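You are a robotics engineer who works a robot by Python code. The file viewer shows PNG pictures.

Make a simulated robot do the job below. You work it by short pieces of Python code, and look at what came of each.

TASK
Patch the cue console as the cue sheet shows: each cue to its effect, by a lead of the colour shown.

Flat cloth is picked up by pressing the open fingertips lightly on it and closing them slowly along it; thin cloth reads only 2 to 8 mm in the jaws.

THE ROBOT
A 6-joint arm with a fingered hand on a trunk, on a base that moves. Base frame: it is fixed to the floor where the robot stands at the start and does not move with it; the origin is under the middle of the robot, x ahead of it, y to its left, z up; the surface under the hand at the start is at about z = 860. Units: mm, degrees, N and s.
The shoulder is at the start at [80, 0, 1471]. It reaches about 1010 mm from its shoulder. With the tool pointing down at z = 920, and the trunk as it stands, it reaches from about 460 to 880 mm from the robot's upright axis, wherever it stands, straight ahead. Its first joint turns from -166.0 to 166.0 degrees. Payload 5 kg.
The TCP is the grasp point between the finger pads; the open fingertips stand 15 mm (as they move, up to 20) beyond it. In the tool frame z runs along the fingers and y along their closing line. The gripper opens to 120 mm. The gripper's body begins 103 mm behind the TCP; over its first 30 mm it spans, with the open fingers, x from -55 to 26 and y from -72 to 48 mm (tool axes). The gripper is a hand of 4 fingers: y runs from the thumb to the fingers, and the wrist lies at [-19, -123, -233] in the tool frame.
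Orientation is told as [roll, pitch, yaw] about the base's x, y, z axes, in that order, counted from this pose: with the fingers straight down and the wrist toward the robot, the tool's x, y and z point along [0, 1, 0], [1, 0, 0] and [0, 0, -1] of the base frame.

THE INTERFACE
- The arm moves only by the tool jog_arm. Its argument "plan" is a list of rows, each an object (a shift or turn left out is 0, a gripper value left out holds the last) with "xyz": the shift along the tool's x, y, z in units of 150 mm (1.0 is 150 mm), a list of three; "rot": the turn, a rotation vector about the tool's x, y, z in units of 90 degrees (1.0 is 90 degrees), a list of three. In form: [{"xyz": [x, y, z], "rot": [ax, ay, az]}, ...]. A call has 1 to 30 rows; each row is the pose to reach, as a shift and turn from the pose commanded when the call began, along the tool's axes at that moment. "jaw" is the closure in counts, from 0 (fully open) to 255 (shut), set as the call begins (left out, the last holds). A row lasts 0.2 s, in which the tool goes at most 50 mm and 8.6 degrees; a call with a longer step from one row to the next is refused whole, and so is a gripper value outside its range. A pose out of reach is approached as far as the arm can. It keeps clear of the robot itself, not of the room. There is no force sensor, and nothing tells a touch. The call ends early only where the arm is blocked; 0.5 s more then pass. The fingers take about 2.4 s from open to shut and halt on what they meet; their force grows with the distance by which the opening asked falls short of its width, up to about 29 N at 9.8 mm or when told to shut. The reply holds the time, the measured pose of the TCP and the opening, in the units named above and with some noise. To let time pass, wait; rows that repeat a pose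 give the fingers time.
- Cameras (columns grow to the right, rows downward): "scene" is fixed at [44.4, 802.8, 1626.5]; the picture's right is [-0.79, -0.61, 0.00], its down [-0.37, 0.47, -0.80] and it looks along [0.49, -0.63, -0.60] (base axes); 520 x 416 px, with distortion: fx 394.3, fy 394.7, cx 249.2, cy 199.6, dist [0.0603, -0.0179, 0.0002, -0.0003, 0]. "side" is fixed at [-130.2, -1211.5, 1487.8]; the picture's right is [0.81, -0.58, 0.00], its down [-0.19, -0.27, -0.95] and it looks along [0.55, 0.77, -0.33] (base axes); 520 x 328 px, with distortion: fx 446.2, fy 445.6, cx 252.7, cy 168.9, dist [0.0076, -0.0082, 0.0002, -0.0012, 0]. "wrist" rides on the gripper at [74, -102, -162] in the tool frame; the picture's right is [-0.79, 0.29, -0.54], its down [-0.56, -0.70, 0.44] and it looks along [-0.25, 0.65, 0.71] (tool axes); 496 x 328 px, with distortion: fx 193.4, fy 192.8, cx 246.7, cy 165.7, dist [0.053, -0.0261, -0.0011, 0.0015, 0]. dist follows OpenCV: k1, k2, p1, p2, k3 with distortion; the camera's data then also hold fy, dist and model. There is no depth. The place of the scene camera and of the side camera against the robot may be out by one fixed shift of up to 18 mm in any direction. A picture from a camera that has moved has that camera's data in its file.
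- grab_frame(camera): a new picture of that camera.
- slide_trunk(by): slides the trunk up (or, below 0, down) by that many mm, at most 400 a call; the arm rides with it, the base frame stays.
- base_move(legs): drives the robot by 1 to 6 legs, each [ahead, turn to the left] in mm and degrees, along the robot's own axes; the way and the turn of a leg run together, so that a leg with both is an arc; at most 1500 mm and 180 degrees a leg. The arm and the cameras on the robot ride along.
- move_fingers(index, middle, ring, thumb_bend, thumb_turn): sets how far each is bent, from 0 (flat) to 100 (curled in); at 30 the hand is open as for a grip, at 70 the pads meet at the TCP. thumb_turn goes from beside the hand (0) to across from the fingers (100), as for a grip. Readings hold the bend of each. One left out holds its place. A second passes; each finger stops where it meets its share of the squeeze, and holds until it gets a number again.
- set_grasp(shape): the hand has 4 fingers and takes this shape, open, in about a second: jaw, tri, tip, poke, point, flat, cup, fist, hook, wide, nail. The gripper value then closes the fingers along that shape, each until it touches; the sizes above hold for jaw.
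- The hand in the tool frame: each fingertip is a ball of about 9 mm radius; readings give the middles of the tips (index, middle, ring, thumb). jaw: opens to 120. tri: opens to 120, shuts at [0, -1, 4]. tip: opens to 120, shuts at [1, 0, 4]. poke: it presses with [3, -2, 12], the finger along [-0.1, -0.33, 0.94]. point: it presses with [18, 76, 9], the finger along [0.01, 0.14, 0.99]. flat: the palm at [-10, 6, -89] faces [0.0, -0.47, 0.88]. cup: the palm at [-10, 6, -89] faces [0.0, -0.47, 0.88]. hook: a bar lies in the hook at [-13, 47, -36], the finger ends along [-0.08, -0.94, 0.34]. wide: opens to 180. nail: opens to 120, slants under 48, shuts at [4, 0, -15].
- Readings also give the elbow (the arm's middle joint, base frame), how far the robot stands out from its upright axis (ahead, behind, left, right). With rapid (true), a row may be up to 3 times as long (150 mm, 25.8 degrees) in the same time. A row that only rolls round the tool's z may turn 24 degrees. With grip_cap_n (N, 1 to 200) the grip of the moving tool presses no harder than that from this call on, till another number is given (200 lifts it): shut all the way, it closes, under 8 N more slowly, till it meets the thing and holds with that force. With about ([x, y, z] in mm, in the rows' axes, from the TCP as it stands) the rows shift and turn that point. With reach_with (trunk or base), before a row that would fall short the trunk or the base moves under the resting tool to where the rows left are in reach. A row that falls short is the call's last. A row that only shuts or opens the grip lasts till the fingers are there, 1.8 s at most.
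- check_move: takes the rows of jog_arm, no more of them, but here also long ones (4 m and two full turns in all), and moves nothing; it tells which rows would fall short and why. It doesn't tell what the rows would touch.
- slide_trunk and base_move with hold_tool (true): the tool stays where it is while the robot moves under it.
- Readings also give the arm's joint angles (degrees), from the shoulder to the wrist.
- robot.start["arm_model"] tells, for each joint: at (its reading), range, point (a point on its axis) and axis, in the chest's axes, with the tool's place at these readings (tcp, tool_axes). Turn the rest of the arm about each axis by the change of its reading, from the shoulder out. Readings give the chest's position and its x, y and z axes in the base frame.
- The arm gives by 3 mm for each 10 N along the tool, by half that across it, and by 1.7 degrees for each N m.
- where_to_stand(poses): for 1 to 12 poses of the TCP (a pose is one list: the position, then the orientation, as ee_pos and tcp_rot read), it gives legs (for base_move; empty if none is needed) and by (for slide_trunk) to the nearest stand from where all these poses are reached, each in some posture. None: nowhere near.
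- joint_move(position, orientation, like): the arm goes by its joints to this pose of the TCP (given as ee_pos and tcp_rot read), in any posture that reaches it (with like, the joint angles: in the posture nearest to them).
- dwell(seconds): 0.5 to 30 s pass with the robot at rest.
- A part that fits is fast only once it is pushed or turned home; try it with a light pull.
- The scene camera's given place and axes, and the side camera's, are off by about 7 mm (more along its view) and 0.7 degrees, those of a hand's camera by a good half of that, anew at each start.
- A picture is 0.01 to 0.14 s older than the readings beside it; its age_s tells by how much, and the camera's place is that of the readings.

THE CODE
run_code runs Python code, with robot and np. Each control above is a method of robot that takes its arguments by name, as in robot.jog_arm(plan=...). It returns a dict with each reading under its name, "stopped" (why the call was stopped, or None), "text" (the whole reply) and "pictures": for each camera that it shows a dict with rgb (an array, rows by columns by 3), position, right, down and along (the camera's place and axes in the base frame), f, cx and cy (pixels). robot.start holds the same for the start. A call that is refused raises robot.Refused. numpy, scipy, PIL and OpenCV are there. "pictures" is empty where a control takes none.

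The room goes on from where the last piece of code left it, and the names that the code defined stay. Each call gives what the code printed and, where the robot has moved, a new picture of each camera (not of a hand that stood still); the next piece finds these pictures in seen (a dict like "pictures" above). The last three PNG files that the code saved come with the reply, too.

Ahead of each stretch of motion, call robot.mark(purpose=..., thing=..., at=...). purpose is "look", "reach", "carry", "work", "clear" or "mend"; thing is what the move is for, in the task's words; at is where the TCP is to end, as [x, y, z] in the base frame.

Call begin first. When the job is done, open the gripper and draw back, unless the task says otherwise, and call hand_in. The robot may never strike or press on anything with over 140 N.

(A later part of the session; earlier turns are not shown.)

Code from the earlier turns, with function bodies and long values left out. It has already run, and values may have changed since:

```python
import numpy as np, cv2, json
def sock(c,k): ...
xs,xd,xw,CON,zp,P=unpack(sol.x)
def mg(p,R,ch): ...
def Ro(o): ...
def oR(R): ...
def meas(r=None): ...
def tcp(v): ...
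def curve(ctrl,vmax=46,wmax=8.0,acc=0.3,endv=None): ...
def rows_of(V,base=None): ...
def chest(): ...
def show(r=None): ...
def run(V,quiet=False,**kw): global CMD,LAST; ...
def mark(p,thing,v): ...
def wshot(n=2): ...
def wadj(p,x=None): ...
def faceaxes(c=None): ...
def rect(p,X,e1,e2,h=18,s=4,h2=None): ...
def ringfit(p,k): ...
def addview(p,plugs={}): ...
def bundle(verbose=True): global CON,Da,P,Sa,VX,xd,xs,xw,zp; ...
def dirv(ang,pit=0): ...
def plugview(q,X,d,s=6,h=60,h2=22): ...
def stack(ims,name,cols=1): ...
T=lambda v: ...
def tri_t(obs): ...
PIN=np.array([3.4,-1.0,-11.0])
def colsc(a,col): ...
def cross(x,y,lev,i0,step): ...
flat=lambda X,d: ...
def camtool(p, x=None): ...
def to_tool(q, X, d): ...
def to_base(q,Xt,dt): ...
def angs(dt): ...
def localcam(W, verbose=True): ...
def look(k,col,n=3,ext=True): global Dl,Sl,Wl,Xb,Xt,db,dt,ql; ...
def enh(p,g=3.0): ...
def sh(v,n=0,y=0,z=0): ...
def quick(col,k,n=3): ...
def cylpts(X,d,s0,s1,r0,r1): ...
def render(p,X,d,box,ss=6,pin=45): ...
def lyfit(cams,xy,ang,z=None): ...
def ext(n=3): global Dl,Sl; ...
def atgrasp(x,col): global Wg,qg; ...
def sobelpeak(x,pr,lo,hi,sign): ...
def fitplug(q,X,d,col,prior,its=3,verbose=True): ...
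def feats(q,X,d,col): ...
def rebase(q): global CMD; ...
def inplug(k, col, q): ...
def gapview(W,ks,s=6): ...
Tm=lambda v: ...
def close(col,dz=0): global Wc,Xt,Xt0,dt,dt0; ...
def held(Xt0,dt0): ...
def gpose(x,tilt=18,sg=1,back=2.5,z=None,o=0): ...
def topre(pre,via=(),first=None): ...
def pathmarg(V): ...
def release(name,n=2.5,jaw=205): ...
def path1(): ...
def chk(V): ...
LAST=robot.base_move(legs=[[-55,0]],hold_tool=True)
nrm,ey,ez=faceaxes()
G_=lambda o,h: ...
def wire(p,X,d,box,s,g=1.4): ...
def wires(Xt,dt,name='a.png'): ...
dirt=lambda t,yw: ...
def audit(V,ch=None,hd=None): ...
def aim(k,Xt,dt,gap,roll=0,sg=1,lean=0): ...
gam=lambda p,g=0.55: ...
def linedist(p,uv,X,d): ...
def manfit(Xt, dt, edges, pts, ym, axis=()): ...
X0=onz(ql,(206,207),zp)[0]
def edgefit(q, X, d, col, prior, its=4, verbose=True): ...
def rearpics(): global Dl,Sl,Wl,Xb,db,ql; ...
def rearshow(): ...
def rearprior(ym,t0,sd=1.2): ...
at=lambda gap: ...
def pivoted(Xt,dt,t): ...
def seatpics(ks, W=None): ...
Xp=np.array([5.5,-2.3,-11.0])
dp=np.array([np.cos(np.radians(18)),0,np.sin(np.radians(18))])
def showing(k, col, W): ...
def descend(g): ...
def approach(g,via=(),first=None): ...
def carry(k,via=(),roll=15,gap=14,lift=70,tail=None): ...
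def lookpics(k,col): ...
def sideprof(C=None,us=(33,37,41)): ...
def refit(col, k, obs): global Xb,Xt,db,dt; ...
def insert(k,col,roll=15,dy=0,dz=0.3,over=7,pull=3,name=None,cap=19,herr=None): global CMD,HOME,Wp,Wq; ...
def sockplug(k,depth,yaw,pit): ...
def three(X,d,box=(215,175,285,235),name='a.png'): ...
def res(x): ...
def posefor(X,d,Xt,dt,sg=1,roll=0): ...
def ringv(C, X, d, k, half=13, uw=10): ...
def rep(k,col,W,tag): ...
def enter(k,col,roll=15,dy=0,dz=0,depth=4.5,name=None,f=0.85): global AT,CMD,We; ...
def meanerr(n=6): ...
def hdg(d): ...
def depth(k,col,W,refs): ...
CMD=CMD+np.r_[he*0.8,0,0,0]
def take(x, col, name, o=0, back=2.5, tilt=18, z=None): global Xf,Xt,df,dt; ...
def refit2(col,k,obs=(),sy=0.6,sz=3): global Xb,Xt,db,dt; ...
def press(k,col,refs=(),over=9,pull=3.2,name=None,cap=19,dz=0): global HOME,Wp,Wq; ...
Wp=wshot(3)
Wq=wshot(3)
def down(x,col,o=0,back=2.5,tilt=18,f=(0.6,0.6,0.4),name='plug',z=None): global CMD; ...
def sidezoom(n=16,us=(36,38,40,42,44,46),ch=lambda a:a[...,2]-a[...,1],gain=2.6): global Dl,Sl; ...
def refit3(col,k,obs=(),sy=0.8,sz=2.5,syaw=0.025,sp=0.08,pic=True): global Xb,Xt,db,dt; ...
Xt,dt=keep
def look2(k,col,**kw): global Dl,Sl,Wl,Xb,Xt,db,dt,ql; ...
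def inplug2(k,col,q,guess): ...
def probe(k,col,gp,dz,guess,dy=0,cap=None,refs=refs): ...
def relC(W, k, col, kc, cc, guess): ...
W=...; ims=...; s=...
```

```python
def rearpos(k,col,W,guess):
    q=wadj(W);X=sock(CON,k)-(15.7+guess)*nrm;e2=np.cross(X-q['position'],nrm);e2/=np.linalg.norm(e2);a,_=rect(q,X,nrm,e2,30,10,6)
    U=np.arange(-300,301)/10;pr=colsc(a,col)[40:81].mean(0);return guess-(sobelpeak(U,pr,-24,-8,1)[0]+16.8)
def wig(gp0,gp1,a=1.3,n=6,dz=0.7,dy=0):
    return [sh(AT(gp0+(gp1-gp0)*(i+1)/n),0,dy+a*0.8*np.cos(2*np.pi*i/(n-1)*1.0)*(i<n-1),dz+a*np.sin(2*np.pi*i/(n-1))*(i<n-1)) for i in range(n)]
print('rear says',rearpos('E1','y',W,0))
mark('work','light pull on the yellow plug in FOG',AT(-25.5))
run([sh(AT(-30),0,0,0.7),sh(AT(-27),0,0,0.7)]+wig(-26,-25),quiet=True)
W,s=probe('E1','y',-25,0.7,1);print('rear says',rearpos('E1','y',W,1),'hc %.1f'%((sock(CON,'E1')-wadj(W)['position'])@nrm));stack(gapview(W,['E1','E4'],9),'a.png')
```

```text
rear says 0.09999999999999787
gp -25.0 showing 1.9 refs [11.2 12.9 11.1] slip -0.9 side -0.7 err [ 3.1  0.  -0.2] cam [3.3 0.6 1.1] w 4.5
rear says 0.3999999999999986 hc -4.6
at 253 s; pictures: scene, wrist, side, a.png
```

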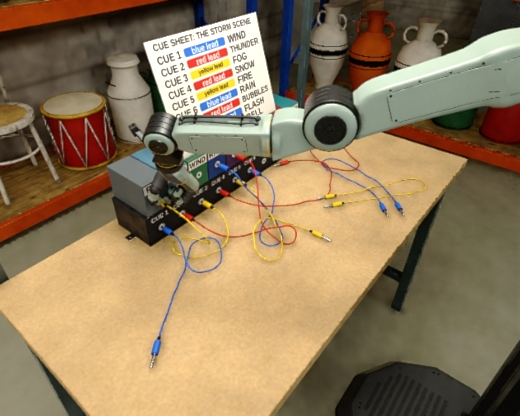

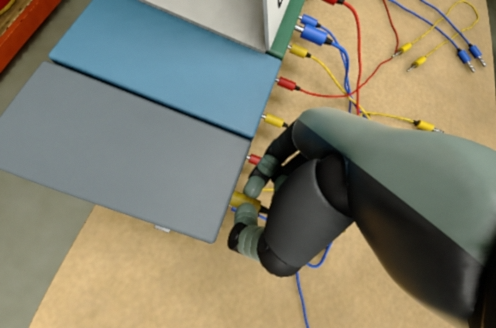

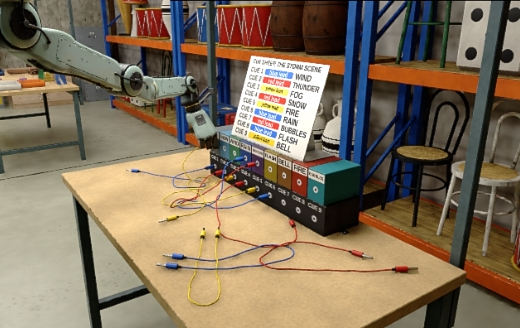

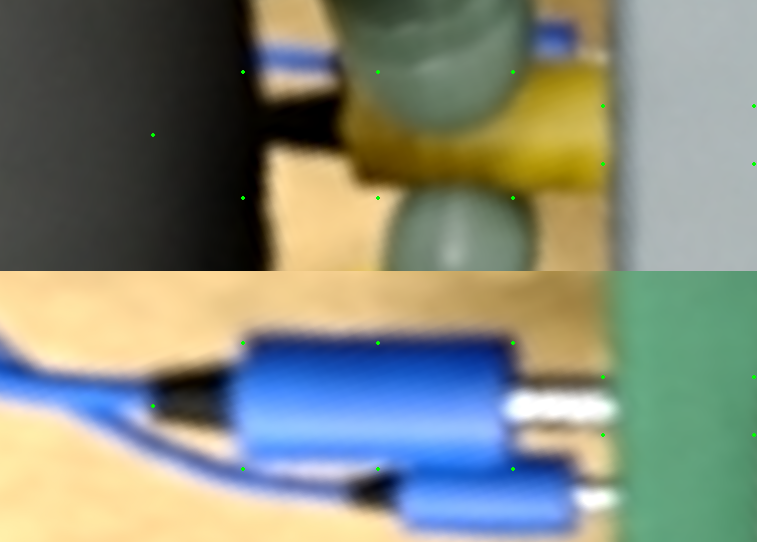

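```python
print(Xp,dp,angs(dp))
Xs=np.array([7.0,-2.3,-11.3]);g=aim('C3',Xs,dp,-18,15);c0=sh(CMD,3.3)
V=np.r_[curve([c0,sh(c0,-20,0,20),sh(c0,-70,-20,45),np.r_[630,200,1020,-1,18,17],sh(g,-50,5,70),sh(g,-14,6,32),sh(g,-4,4,16)]),[sh(g,-2,2,8),sh(g,0,0.7,3),g]];print(audit(V),g)
release('yellow plug in FOG',3.3,jaw=203)
mark('mend','yellow plug in CUE 3, to press it home',g);run(V)
Wg=wshot(3);qg,o=localcam(Wg);X=sock(CON,'C3')-27*nrm
Xf,df=fitplug(qg,X,nrm,'y',lambda X_,d_:[(X_[2]-X[2])/0.3,d_[2]/0.01]);Xt,dt=to_tool(qg,Xf,df);print(Xf-X,hdg(df),Xt,angs(dt))
stack([plugview(qg,Xf,df,s=7,h=60,h2=35)],'a.png')
```

```text
[  5.5  -2.3 -11. ] [0.95 0.   0.31] [18.  0.]
rows 12 margin 7 bend 37 step 16 elbow x 310 (>15) z 1153 gap 26 qend [-21.  43.  41. -27. -80. 124.] [714.75 164.1  902.15  -1.14  18.    15.  ]
t 257.4 stop None pose [716.9 165.4 903.4  -0.7  17.9  14.9] err [ 2.2  1.3  1.2  0.4 -0.1 -0.1] w 25.5 tips [3.9, 21.6, -14.8] [2.9, -22.5, -16.4] chz 1471.2
 no sockets seen
 fit cost 0.1 pin n=4 rms 0.04 body n=3 w 14.6 tip nan front 15.7 rear -16.8
[-0.19  0.46  0.  ] -1.3430223920558226 [  4.94  -1.84 -10.42] [17.89  0.59]
at 257 s; pictures: scene, wrist, side, a.png
```

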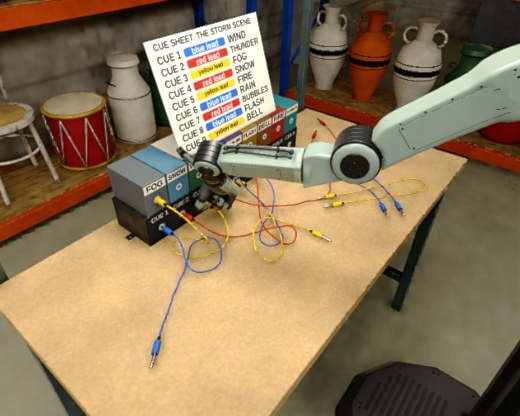

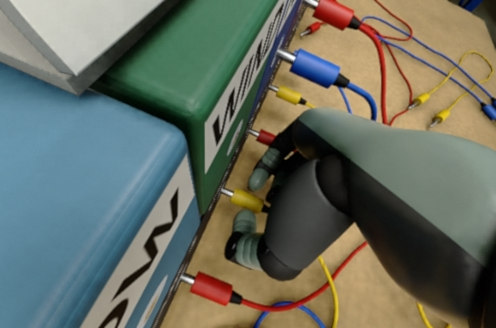

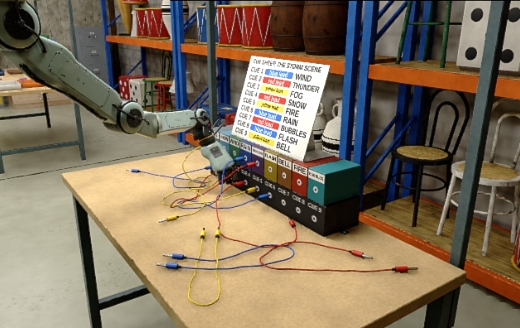

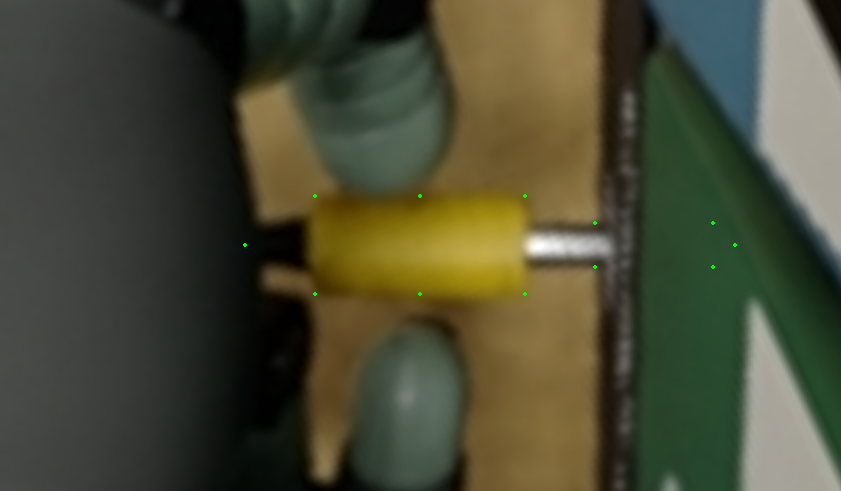

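```python
he=to_base(qg,PIN,nrm)[0]-CMD[:3];print(he,Xf-X)
def dT(t): return np.array([np.cos(np.radians(t)),0,np.sin(np.radians(t))])
CMD=CMD+np.r_[(he-(Xf-X)*[0,1,1])*0.8,0,0,0]
Xt,dt=np.array([7.0,-2.3,-11.3]),dT(24);X_,d_=Xt.copy(),dt.copy();AT=lambda gap:aim('C3',X_,d_,gap,15)
print(audit([AT(-18),AT(-30),AT(-35)]),(sock(CON,'C3')-tcp(AT(-33))-Ro(AT(-33)[3:])@[74,-102,-162])@nrm)
mark('mend','yellow plug in CUE 3, to press it home',AT(-18))
run([AT(-18)]);run([AT(-18)],jaw=255,grip_cap_n=12)
refs=[('C2','r'),('C4','r')];ims=[]
W,s=probe('C3','y',-20.5,0,12,cap=19,refs=refs);ims+=gapview(W,['C3','C2'],7)
mark('work','press home the yellow plug in CUE 3',AT(-30))
run([AT(-23)]+wig(-23.5,-24,a=1.6,n=7,dz=0),quiet=True)
W,s=probe('C3','y',-24,0,11,refs=refs);ims+=gapview(W,['C3','C2'],7);stack(ims,'a.png',2)
```

```text
[1.5  0.48 1.54] [-0.19  0.46  0.  ]
rows 3 margin 37 bend 39 step 5 elbow x 348 (>15) z 1182 gap 10 qend [-21.  44.  39. -30. -75. 130.] 12.087666449468804
t 258.1 stop None pose [716.2 165.8 902.8  -1.   24.   14.9] err [ 1.3  1.6  1.   0.1  0.  -0.1] w 25.5 tips [3.9, 21.6, -14.8] [2.9, -22.5, -16.4] chz 1471.2
t 259.6 stop None pose [714.8 164.2 901.9  -0.9  23.9  14.8] err [-0.1 -0.   0.1  0.2 -0.1 -0.2] w 9.4 tips [5.2, 12.3, -14.5] [2.4, -15.6, -16.8] chz 1471.2
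gp -20.5 showing 11.5 refs [10.9 12.9] slip 0.7 side -0.2 err [-2.5 -1.5 -0.7] cam [-3.3 -0.7 -0.1] w 8.5
gp -24.0 showing 9.9 refs [10.8 12.2] slip 0.4 side -0.1 err [-5.  -0.9 -0.2] cam [-5.   0.1 -0.7] w 8.1
at 263 s; pictures: scene, wrist, side, a.png
```

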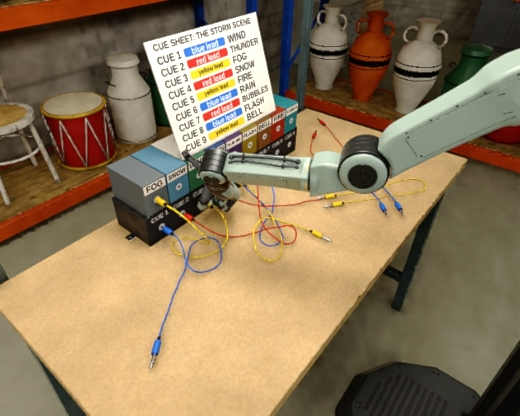

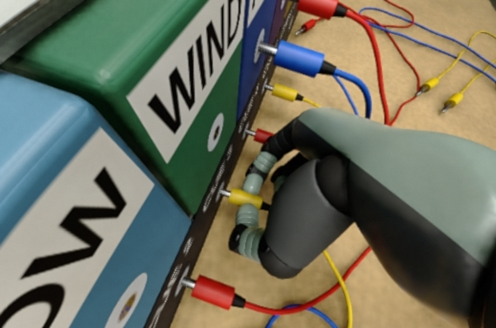

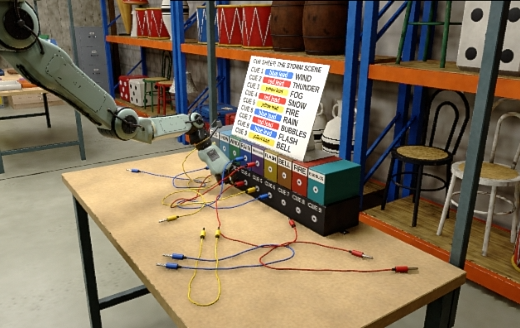

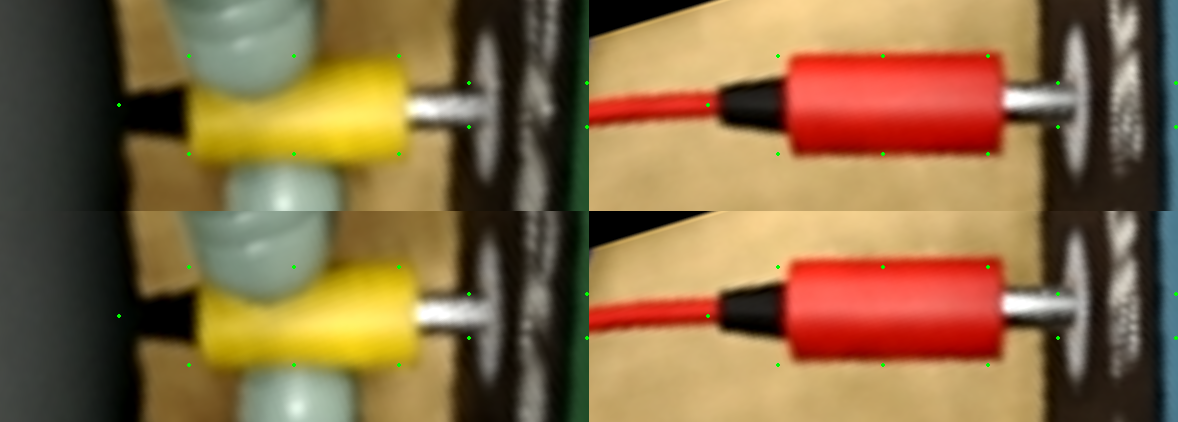

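```python
ims=[];g0=-24
for g1 in (-28,-32):
    run(wig(g0,g1,a=1.3,n=6,dz=0),quiet=True);W,s=probe('C3','y',g1,0,max(s-3,2),refs=refs);print('   rear',round(rearpos('C3','y',W,s),1));ims+=gapview(W,['C3','C2'],7);g0=g1
    l=(to_base(wadj(W),PIN,nrm)[0]-CMD[:3])@nrm
    if l<-7 or LAST['gripper_width']<4.5: break
stack(ims,'a.png',2)
```

```text
gp -28.0 showing 1.5 refs [ 9.9 11.7] slip 3.4 side -0.0 err [-4.6  0.3 -2.7] cam [-3.5  0.2 -0.6] w 8.1
   rear 4.0
gp -32.0 showing 0.2 refs [10.1 11.8] slip 0.7 side -0.3 err [-4.9 -0.  -1. ] cam [-3.6  0.8 -0.3] w 7.3
   rear 0.9
at 266 s; pictures: scene, wrist, side, a.png
```

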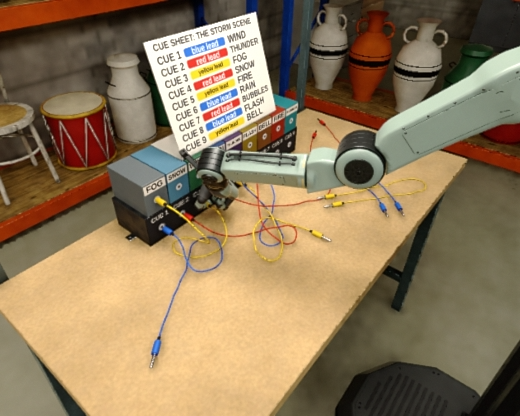

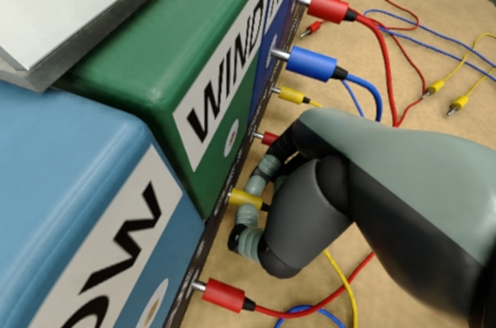

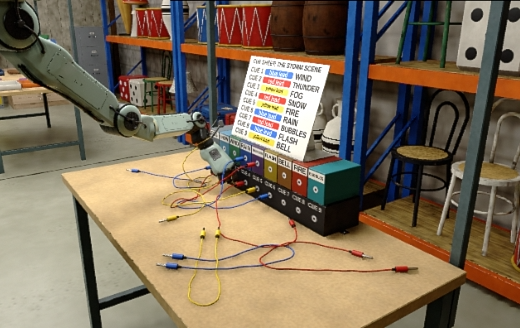

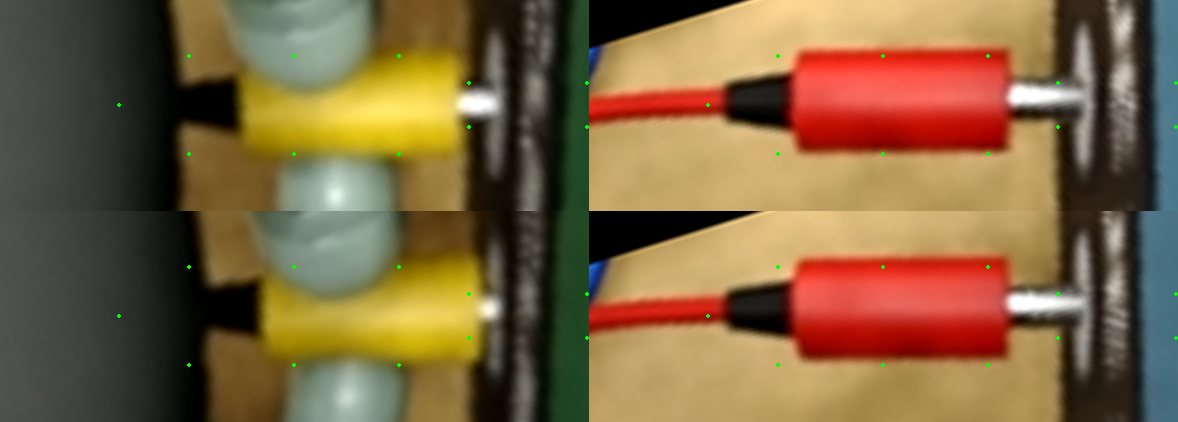

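```python
ims=[]
run(wig(-32.5,-35.5,a=0.9,n=4,dz=0)[:-1],quiet=True);W,s=probe('C3','y',-35.5,0,1,refs=refs);print('   rear',round(rearpos('C3','y',W,0),1));ims+=gapview(W,['C3','C2'],7)
mark('work','light pull on the yellow plug in CUE 3',AT(-27))
run([AT(-31)],quiet=True,grip_cap_n=14);W,s=probe('C3','y',-27.3,0,1,refs=refs);print('   rear',round(rearpos('C3','y',W,0),1));ims+=gapview(W,['C3','C2'],7)
stack(ims,'a.png',2)
```

```text
gp -35.5 showing -1.8 refs [11.1 12.8] slip 1.8 side -0.3 err [-6.8  0.3 -0.8] cam [-6.  -0.8 -1.7] w 8.3
   rear -0.6
gp -27.3 showing -2.2 refs [11. 13.] slip 3.8 side -0.8 err [-0.1 -0.1  0.3] cam [ 0.4 -0.1 -0.2] w 7.3
   rear -0.4
at 269 s; pictures: scene, wrist, side, a.png
```

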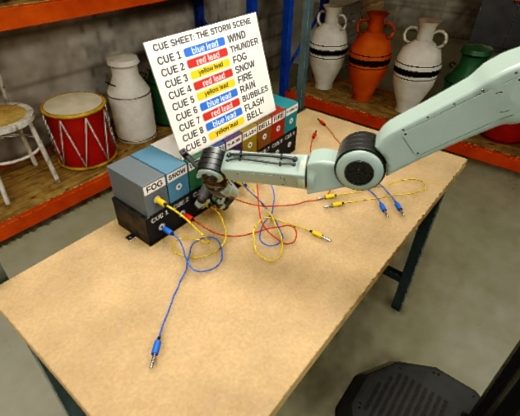

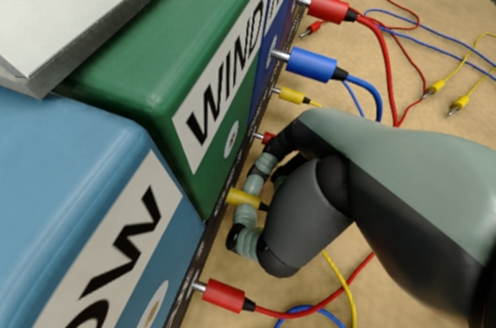

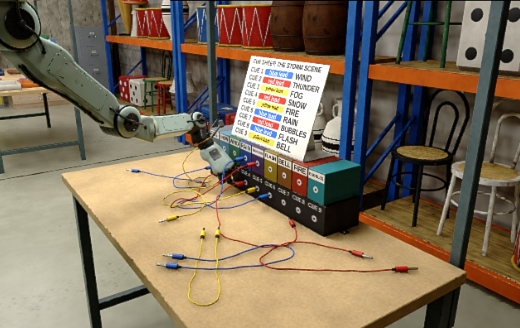

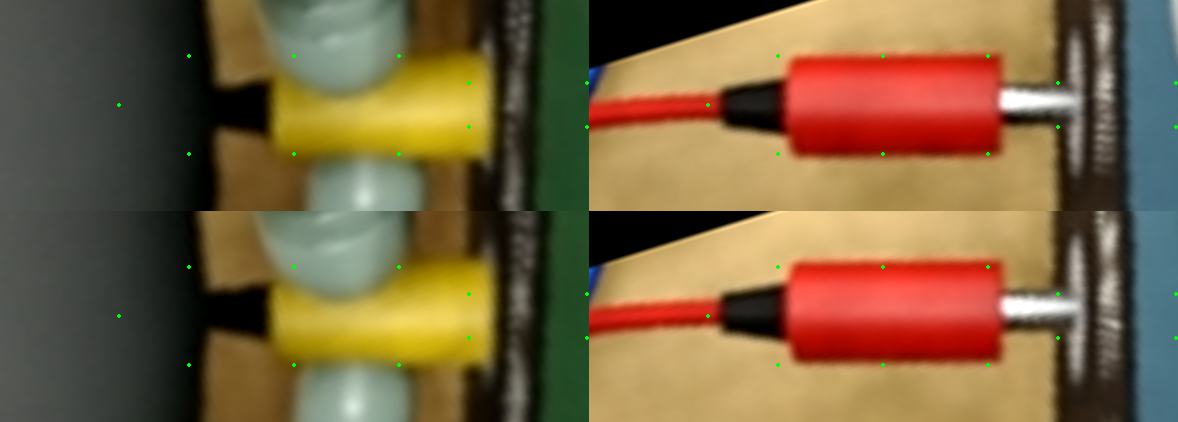

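```python
W,s=probe('C3','y',-25.2,0,1,refs=refs);print('   rear',round(rearpos('C3','y',W,0),1))
XS=np.array([7.0,-2.3,-11.3])
def seat(k,tilt,roll,gap=-18): return aim(k,XS,dT(tilt),gap,roll)
def lastbit(g,k=1.0):
    up=np.r_[-Ro(g[3:])[:,2],0,0,0];return [g+up*h for h in (9,3.5,0)],up
def atseat(k,col,show=11.5):
    global Wg,qg,Xf,df,Xt,dt,X0
    Wg=wshot(3);qg,o=localcam(Wg);X0=sock(CON,k)-(15.7+show)*nrm
    Xf,df=fitplug(qg,X0,nrm,col,lambda X_,d_:[(X_[2]-X0[2])/0.3,d_[2]/0.01]);Xt,dt=to_tool(qg,Xf,df)
    print(' off',(Xf-X0).round(1),'hdg %.1f'%hdg(df),'in tool',Xt,angs(dt),'he',(to_base(qg,PIN,nrm)[0]-CMD[:3]).round(1))
    stack([plugview(enh(qg,1.3),Xf,df,s=7,h=70,h2=40)],'a.png')
g=seat('E4',24,12);tl,up=lastbit(g);c0=sh(CMD,2.2)
V=np.r_[curve([c0,sh(c0,-20,2,22),sh(c0,-75,15,70),np.r_[625,165,1060,-1,24,13],g+up*75+[-10,5,0,0,0,0],g+up*38,g+up*17]),tl];print(audit(V),V[:,:3].round(0))
```

```text
gp -25.2 showing -2.2 refs [11.1 12.8] slip 4.3 side -0.6 err [1.7 0.4 0.1] cam [2.  1.1 0.4] w 7.0
   rear -0.3
rows 12 margin 7 bend 50 step 12 elbow x 290 (>15) z 1135 gap 27 qend [-16.  35.  70. -31. -93. 113.] [[ 713.  166.  914.]
 [ 689.  170.  938.]
 [ 661.  174.  972.]
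 [ 641.  171. 1012.]
 [ 638.  149. 1050.]
 [ 658.  110. 1059.]
 [ 684.   85. 1045.]
 [ 700.   83. 1024.]
 [ 706.   85. 1012.]
 [ 710.   86. 1005.]
 [ 712.   87. 1000.]
 [ 713.   88.  997.]]
at 269 s; pictures: scene, wrist, side
```

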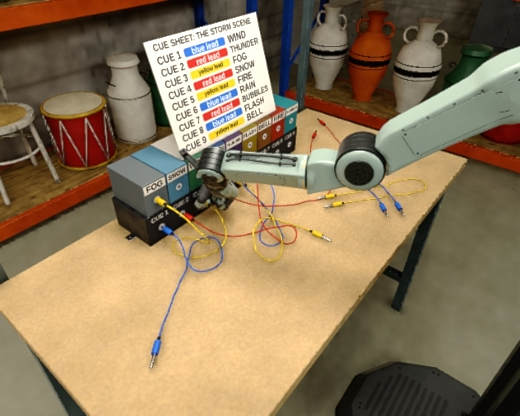

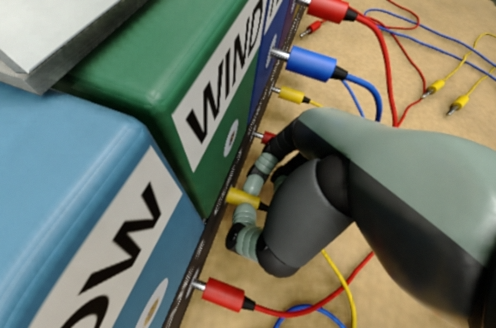

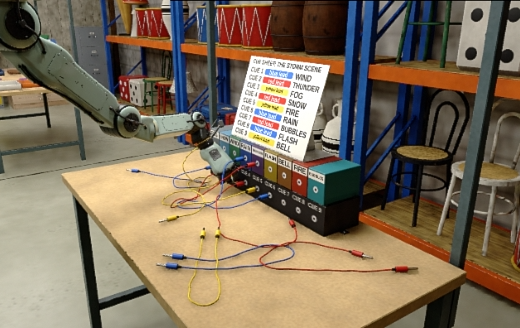

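```python
release('yellow plug in CUE 3',2.2,jaw=203)
mark('mend','blue plug in RAIN, to press it home',g);run(V);atseat('E4','b',12.5)
```

```text
t 272.6 stop None pose [711.9  88.9 995.4  -0.8  23.8  12.1] err [-1.5  0.9 -1.5  0.3 -0.2  0.1] w 26.4 tips [3.9, 21.9, -15.1] [3.3, -22.6, -17.2] chz 1471.4
 sockets ['E3'] shift [-0.28  0.54 -0.14 -0.01 -0.01 -0.  ] cost 0.2
 fit cost 0.0 pin n=0 rms 0.00 body n=3 w 13.9 tip nan front 15.6 rear -17.5
 off [ 0.9 -0.2  0. ] hdg -2.6 in tool [  8.19  -2.18 -12.43] [23.51  1.84] he [-0.9  0.2 -1.5]
at 273 s; pictures: scene, wrist, side, a.png
```

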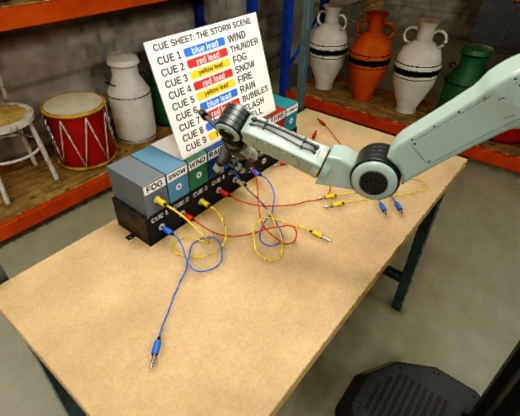

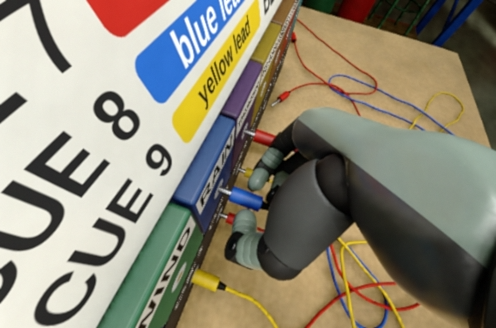

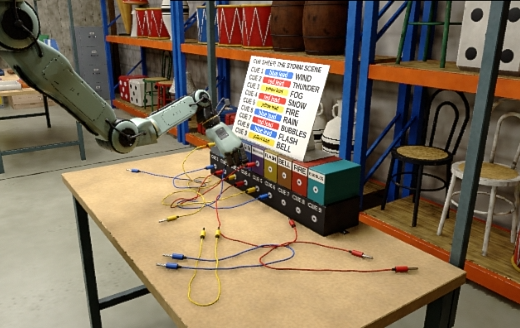

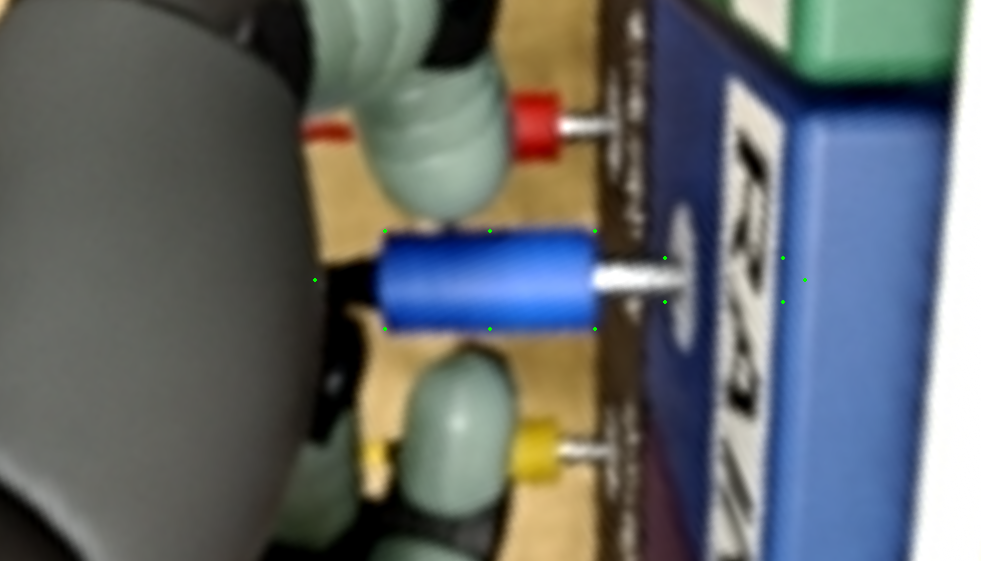

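```python
def helix(g0,g1,n,a=1.4,ph=0,fade=False):
    return [sh(AT(g0+(g1-g0)*(i+1)/n),0,a*0.85*np.cos(ph+1.257*i)*w,a*np.sin(ph+1.257*i)*w) for i in range(n) for w in [min(1,(n-1-i)/1.5) if fade else 1]]
def state(k,col,guess,tag=''):
    W=wshot(3);q=wadj(W);s=rearpos(k,col,W,guess)
    if abs(s-guess)>3: s=rearpos(k,col,W,s)
    l=to_base(q,PIN,nrm)[0]-CMD[:3];F=feats(q,sock(CON,k)-(15.7+s)*nrm,nrm,col)
    X=to_tool(q,sock(CON,k)-(15.7+s)*nrm,nrm)[0]
    print('  %s showing %.1f (front says %.1f)'%(tag,s,s+15.7-F['front']),'load',l.round(1),(meas()[:3]-CMD[:3]).round(1),'in tool',X.round(1),'w',LAST['gripper_width']);return W,s,l@nrm
def finish(k,col,name,d0=18,first=10,cap=19,pull=4.3):
    # from a plug that stands d0 deep with no load: wiggle it to its shoulder, then a light pull
    global Wp,Wq
    mark('work','press home the '+name,AT(-30))
    g1=-d0-first;run([AT(-d0-3)]+helix(-d0-4,g1,6,1.5),grip_cap_n=cap,quiet=True)
    W,s,l=state(k,col,30-d0-4,'half');ims=gapview(W,[k],8)
    if s>30-d0-2 or LAST['gripper_width']<4.5: stack(ims,'a.png');print('STUCK');return False
    return rest(k,col,name,g1,s,ims,pull)
def rest(k,col,name,g1,s,ims,pull=4.3):
    global Wp,Wq
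    g2=g1-s-1.0;n=max(3,int(round((g1-g2)/1.3)))
    run(helix(g1,g2,n,1.2,ph=1.257*6,fade=True),quiet=True);Wp,s,l=state(k,col,0,'pressed');ims+=gapview(Wp,[k],8)
    if s>1.3 or LAST['gripper_width']<4.5: stack(ims,'a.png');print('NOT HOME');return False
    b=sh(CMD,l-pull);mark('work','light pull on the '+name,b);run([(CMD+b)/2,b],grip_cap_n=14,quiet=True)
    Wq,s,l=state(k,col,0,'pulled');ims+=gapview(Wq,[k],8);stack(ims,'a.png');return s<1.3
def regrip(k,col,name,fix=(0,0,0)):
    global AT
    d0=30-((sock(CON,k)-Xf)@nrm-15.7);c=sh(CMD,*fix);AT=lambda gap:sh(c,-gap-d0)
    if np.abs(fix).max()>0: run([c],quiet=True)
    r=run([c],jaw=255,grip_cap_n=13);print(' depth %.1f'%d0,audit([AT(-30),AT(-35)]))
    return 5<r['gripper_width']<13.5 and finish(k,col,name,d0)
regrip('E4','b','blue plug in RAIN')
```

```text
t 274.3 stop None pose [711.8  88.5 995.8  -1.   24.   12.2] err [-1.6  0.5 -1.1  0.1  0.   0.2] w 9.4 tips [6.0, 12.7, -14.9] [2.8, -15.6, -16.7] chz 1471.4
 depth 18.4 rows 2 margin 24 bend 65 step 1 elbow x 344 (>15) z 1169 gap 11 qend [-16.  38.  65. -31. -91. 114.]
  half showing 5.9 (front says 6.2) load [-3.9 -2.1 -0.5] [-3.  -1.3  0. ] in tool [  6.5  -3.3 -11.8] w 8.3
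  pressed showing 0.8 (front says 1.1) load [-5.3  0.1  0.4] [-4.9 -0.9  0.2] in tool [  5.8  -2.2 -11.4] w 7.9
  pulled showing -0.7 (front says -2.6) load [ 3.8  1.1 -0.8] [ 3.4  1.2 -0.7] in tool [  8.2  -1.3 -11.9] w 7.6
at 278 s; pictures: scene, wrist, side, a.png
```

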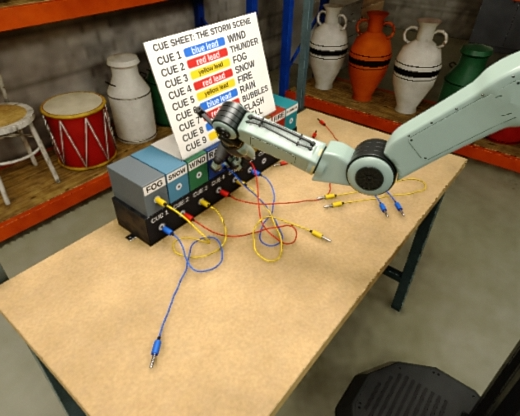

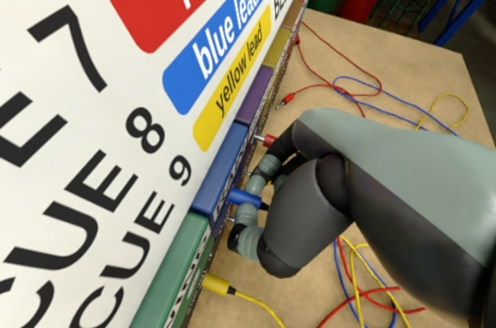

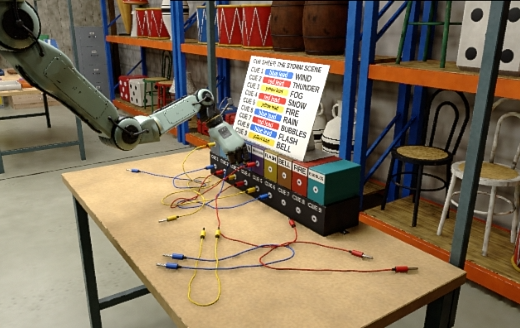

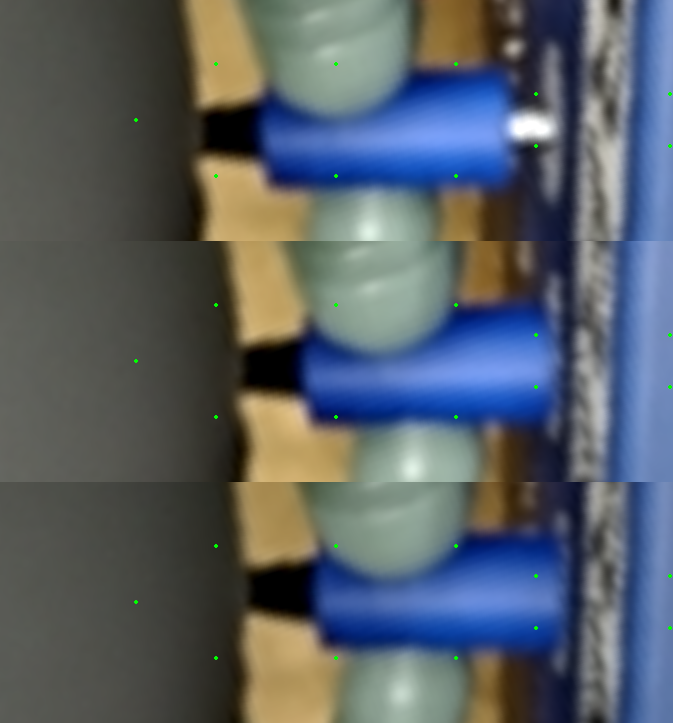

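```python
rest.__defaults__=(3.6,);finish.__defaults__=(18,10,19,3.6)
g=seat('E5',24,12);tl,up=lastbit(g);c0=sh(CMD,3.2)
V=np.r_[curve([c0,c0+up*25,sh(c0+up*48,-6,-15),sh(g+up*48,0,15),g+up*30,g+up*17]),tl];print(audit(V))
release('blue plug in RAIN',3.2,jaw=203)
mark('mend','red plug in THUNDER, to press it home',g);run(V);atseat('E5','r',12)
def good(): return abs(Xt[0]-7.3)<2.2 and abs(Xt[1]+2.3)<2.0 and -13.3<Xt[2]<-10.2
if good(): regrip('E5','r','red plug in THUNDER')
```

```text
rows 8 margin 16 bend 72 step 7 elbow x 320 (>15) z 1141 gap 24 qend [ -9.  32.  76. -29. -91. 106.]
t 281.1 stop None pose [713.4  12.1 998.4  -0.8  24.   12.1] err [ 1.5  0.2  1.5  0.3 -0.   0.1] w 25.3 tips [3.6, 22.2, -15.2] [3.3, -21.2, -16.1] chz 1471.3
 no sockets seen
 fit cost 0.0 pin n=0 rms 0.00 body n=3 w 13.7 tip nan front 15.7 rear -16.1
 off [-1.1  1.8  0. ] hdg -1.1 in tool [  4.06  -2.57 -12.21] [23.84  0.34] he [1.3 1.4 0.3]
at 281 s; pictures: scene, wrist, side, a.png
```

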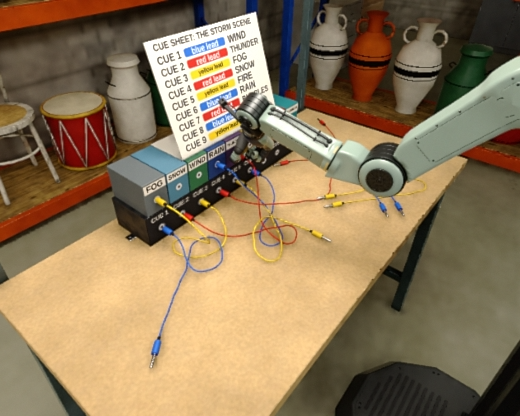

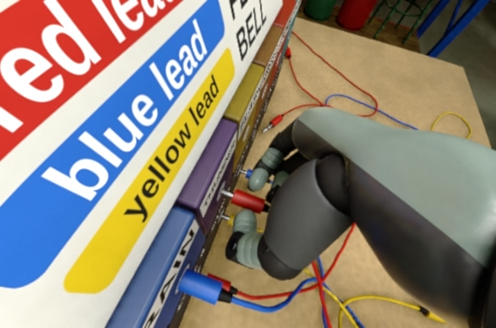

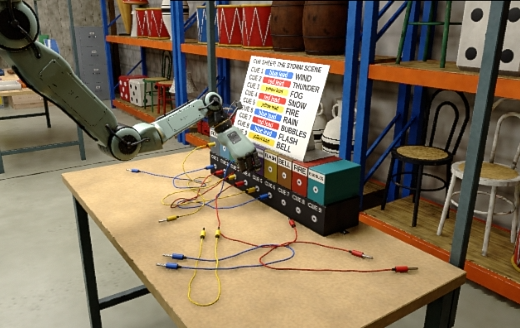

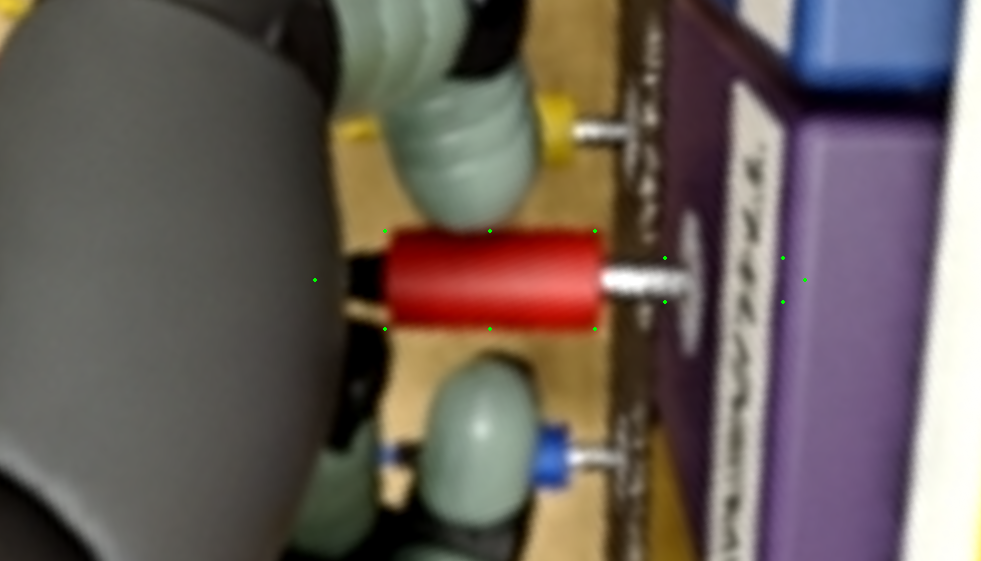

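```python
def regrip(k,col,name,back=7.0):
    global AT
    R=Ro(CMD[3:]);e=R@(Xt-np.array([back,-2.3,-11.8]));e=np.where(np.abs(e)>0.7,e,0)
    d0=30-((sock(CON,k)-Xf)@nrm-15.7);c=CMD+np.r_[e,0,0,0];AT=lambda gap:sh(c,-gap-d0)
    r=run([c],jaw=255,grip_cap_n=13);print(' fix',e.round(1),'depth %.1f'%d0,audit([AT(-30),AT(-35)]))
    return 5<r['gripper_width']<13.5 and finish(k,col,name,d0)
print(regrip('E5','r','red plug in THUNDER'))
for k in ('C6','C5','C4','C2','C1'):
    for t,r_ in ((33,15),(33,5),(40,15)):
        print(k,t,r_,audit([seat(k,t,r_,gp) for gp in (-18,-35)]))
```

```text
t 281.8 stop None pose [709.6  11.1 996.   -0.8  24.   12.1] err [ 0.6 -0.8 -0.1  0.3 -0.   0.1] w 16.1 tips [5.7, 14.9, -13.9] [2.8, -18.9, -15.9] chz 1471.3
 fix [-2.8  0.  -0.7] depth 16.9 rows 2 margin 25 bend 71 step 1 elbow x 335 (>15) z 1154 gap 12 qend [ -9.  34.  71. -29. -89. 106.]
False
C6 33 15 rows 2 margin 47 bend 64 step 5 elbow x 286 (>15) z 1118 gap 8 qend [ -1.  28.  64. -27. -67. 113.]
C6 33 5 rows 2 margin 47 bend 60 step 5 elbow x 289 (>15) z 1120 gap 8 qend [ -4.  28.  60. -39. -67. 117.]
C6 40 15 rows 2 margin 52 bend 66 step 4 elbow x 267 (>15) z 1108 gap 6 qend [ -2.  25.  66. -31. -61. 119.]
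C5 33 15 rows 2 margin 44 bend 62 step 5 elbow x 292 (>15) z 1123 gap 8 qend [ -9.  29.  62. -31. -70. 120.]
C5 33 5 rows 2 margin 43 bend 56 step 5 elbow x 298 (>15) z 1129 gap 8 qend [-12.  31.  56. -42. -70. 124.]
C5 40 15 rows 2 margin 45 bend 64 step 5 elbow x 273 (>15) z 1113 gap 6 qend [ -9.  26.  64. -34. -65. 127.]
C4 33 15 rows 2 margin 41 bend 56 step 5 elbow x 304 (>15) z 1136 gap 8 qend [-16.  33.  56. -33. -71. 128.]
C4 33 5 rows 2 margin 40 bend 48 step 6 elbow x 314 (>15) z 1147 gap 8 qend [-19.  35.  48. -44. -72. 132.]
C4 40 15 rows 2 margin 37 bend 58 step 5 elbow x 287 (>15) z 1125 gap 6 qend [-17.  30.  58. -38. -67. 135.]
C2 33 15 rows 2 margin 17 bend 19 step 15 elbow x 351 (>15) z 1206 gap 8 qend [-29.  52.  19. -39. -65. 150.]
C2 33 5 OUT OF REACH at rows [0, 1]
C2 40 15 rows 2 margin 15 bend 25 step 12 elbow x 336 (>15) z 1191 gap 6 qend [-30.  47.  25. -44. -64. 157.]
C1 33 15 OUT OF REACH at rows [0, 1]
C1 33 5 OUT OF REACH at rows [0, 1]
C1 40 15 OUT OF REACH at rows [0, 1]
at 282 s; pictures: scene, wrist, side
```

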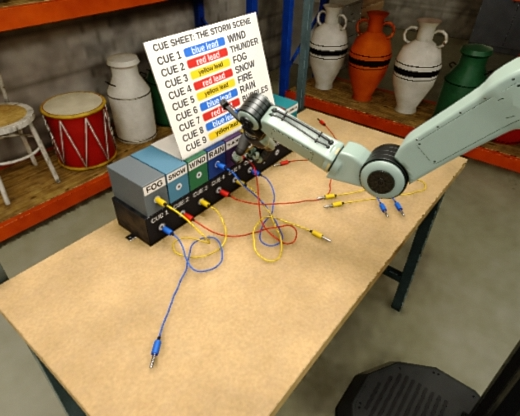

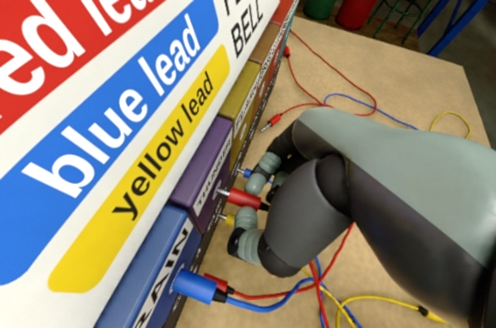

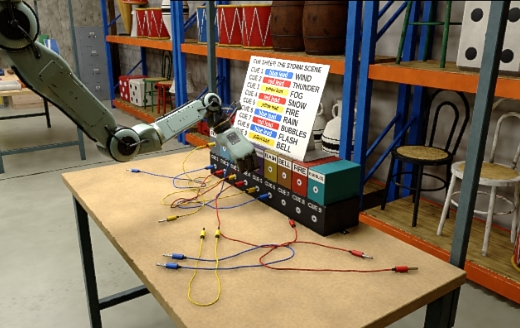

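```python
def regrip(k,col,name,back=7.0):
    global AT
    R=Ro(CMD[3:]);e=R@(Xt-np.array([back,-2.3,-11.8]));e=np.where(np.abs(e)>0.7,e,0)
    d0=30-((sock(CON,k)-Xf)@nrm-15.7);c=CMD+np.r_[e,0,0,0];AT=lambda gap:sh(c,-gap-d0)
    r=run([c]*(5 if np.abs(e).max()>0 else 1),jaw=255,grip_cap_n=13);print(' fix',e.round(1),'depth %.1f'%d0,audit([AT(-30),AT(-35)]))
    return 5<r['gripper_width']<13.5 and finish(k,col,name,d0)
W,s,l=state('E5','r',12.5,'gripped')
print(finish('E5','r','red plug in THUNDER',17.2))
```

```text
gripped showing 13.2 (front says 12.4) load [-0.2 -1.4  0.3] [ 0.6 -0.8 -0.1] in tool [  8.1  -3.8 -11. ] w 16.1
  half showing 10.1 (front says 10.2) load [-2.  -0.9 -0.6] [-1.4 -1.2 -0.6] in tool [  3.6  -2.3 -14.3] w 6.9
  pressed showing 0.4 (front says 0.8) load [-2.7 -0.9 -0.7] [-2.2 -0.3 -0.9] in tool [  2.9  -3.6 -14.4] w 7.7
  pulled showing 0.7 (front says 1.0) load [ 2.7 -1.5 -0.9] [ 3.4 -0.6  0.5] in tool [  3.5  -4.1 -14.3] w 6.6
True
at 287 s; pictures: scene, wrist, side, a.png
```

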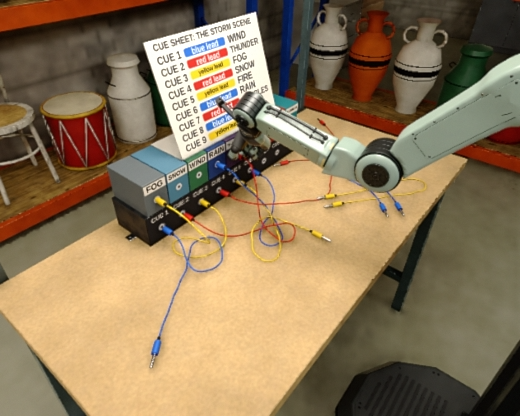

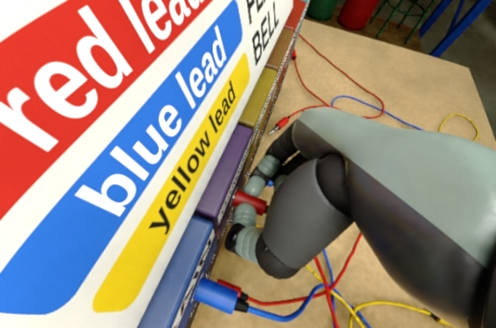

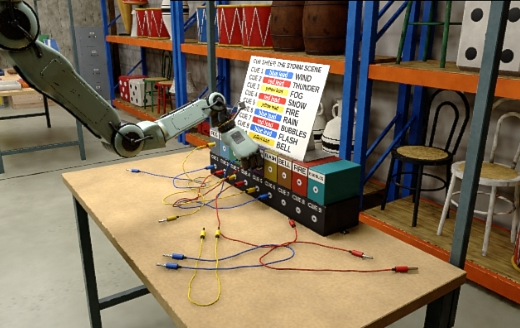

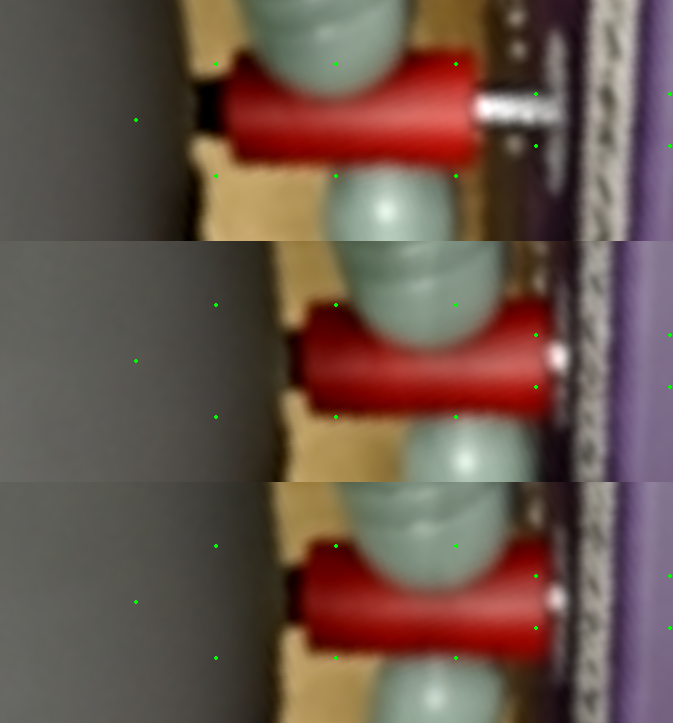

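```python
def sliver(k,col,W):
    # brightness on the axis just before the ring: high if some pin still shows
    q=wadj(W);X=sock(CON,k);e2=np.cross(X-q['position'],nrm);e2/=np.linalg.norm(e2);a,_=rect(q,X,nrm,e2,5,4,3)
    return int(a.min(2).max())
def lastpress(k,col,name,by,pull=3.6):
    global Wp,Wq,AT
    c=CMD.copy();AT=lambda gap:sh(c,-gap);mark('work','press home the '+name,sh(c,by-4))
    run([AT(-by*0.45)]+helix(-by*0.6,-by,5,1.1,fade=True),grip_cap_n=19,quiet=True);Wp,s,l=state(k,col,0,'pressed');print('  sliver',sliver(k,col,Wp))
    b=sh(CMD,l-pull);mark('work','light pull on the '+name,b);run([(CMD+b)/2,b],grip_cap_n=14,quiet=True)
    Wq,s,l=state(k,col,0,'pulled');print('  sliver',sliver(k,col,Wq));stack(gapview(Wp,[k],8)+gapview(Wq,[k],8),'a.png')
print(sliver('E5','r',Wq),sliver('E4','b',Wq))
lastpress('E5','r','red plug in THUNDER',9.3)
```

```text
162 162
  pressed showing -1.7 (front says 0.1) load [-3.3 -1.7 -1. ] [-4.2 -1.  -1.7] in tool [  2.6  -4.4 -14.7] w 7.6
  sliver 135
  pulled showing -1.2 (front says -1.8) load [ 2.5 -0.8 -0.1] [ 1.8 -1.3 -0.9] in tool [  2.9  -3.3 -13.8] w 6.9
  sliver 119
at 289 s; pictures: scene, wrist, side, a.png
```

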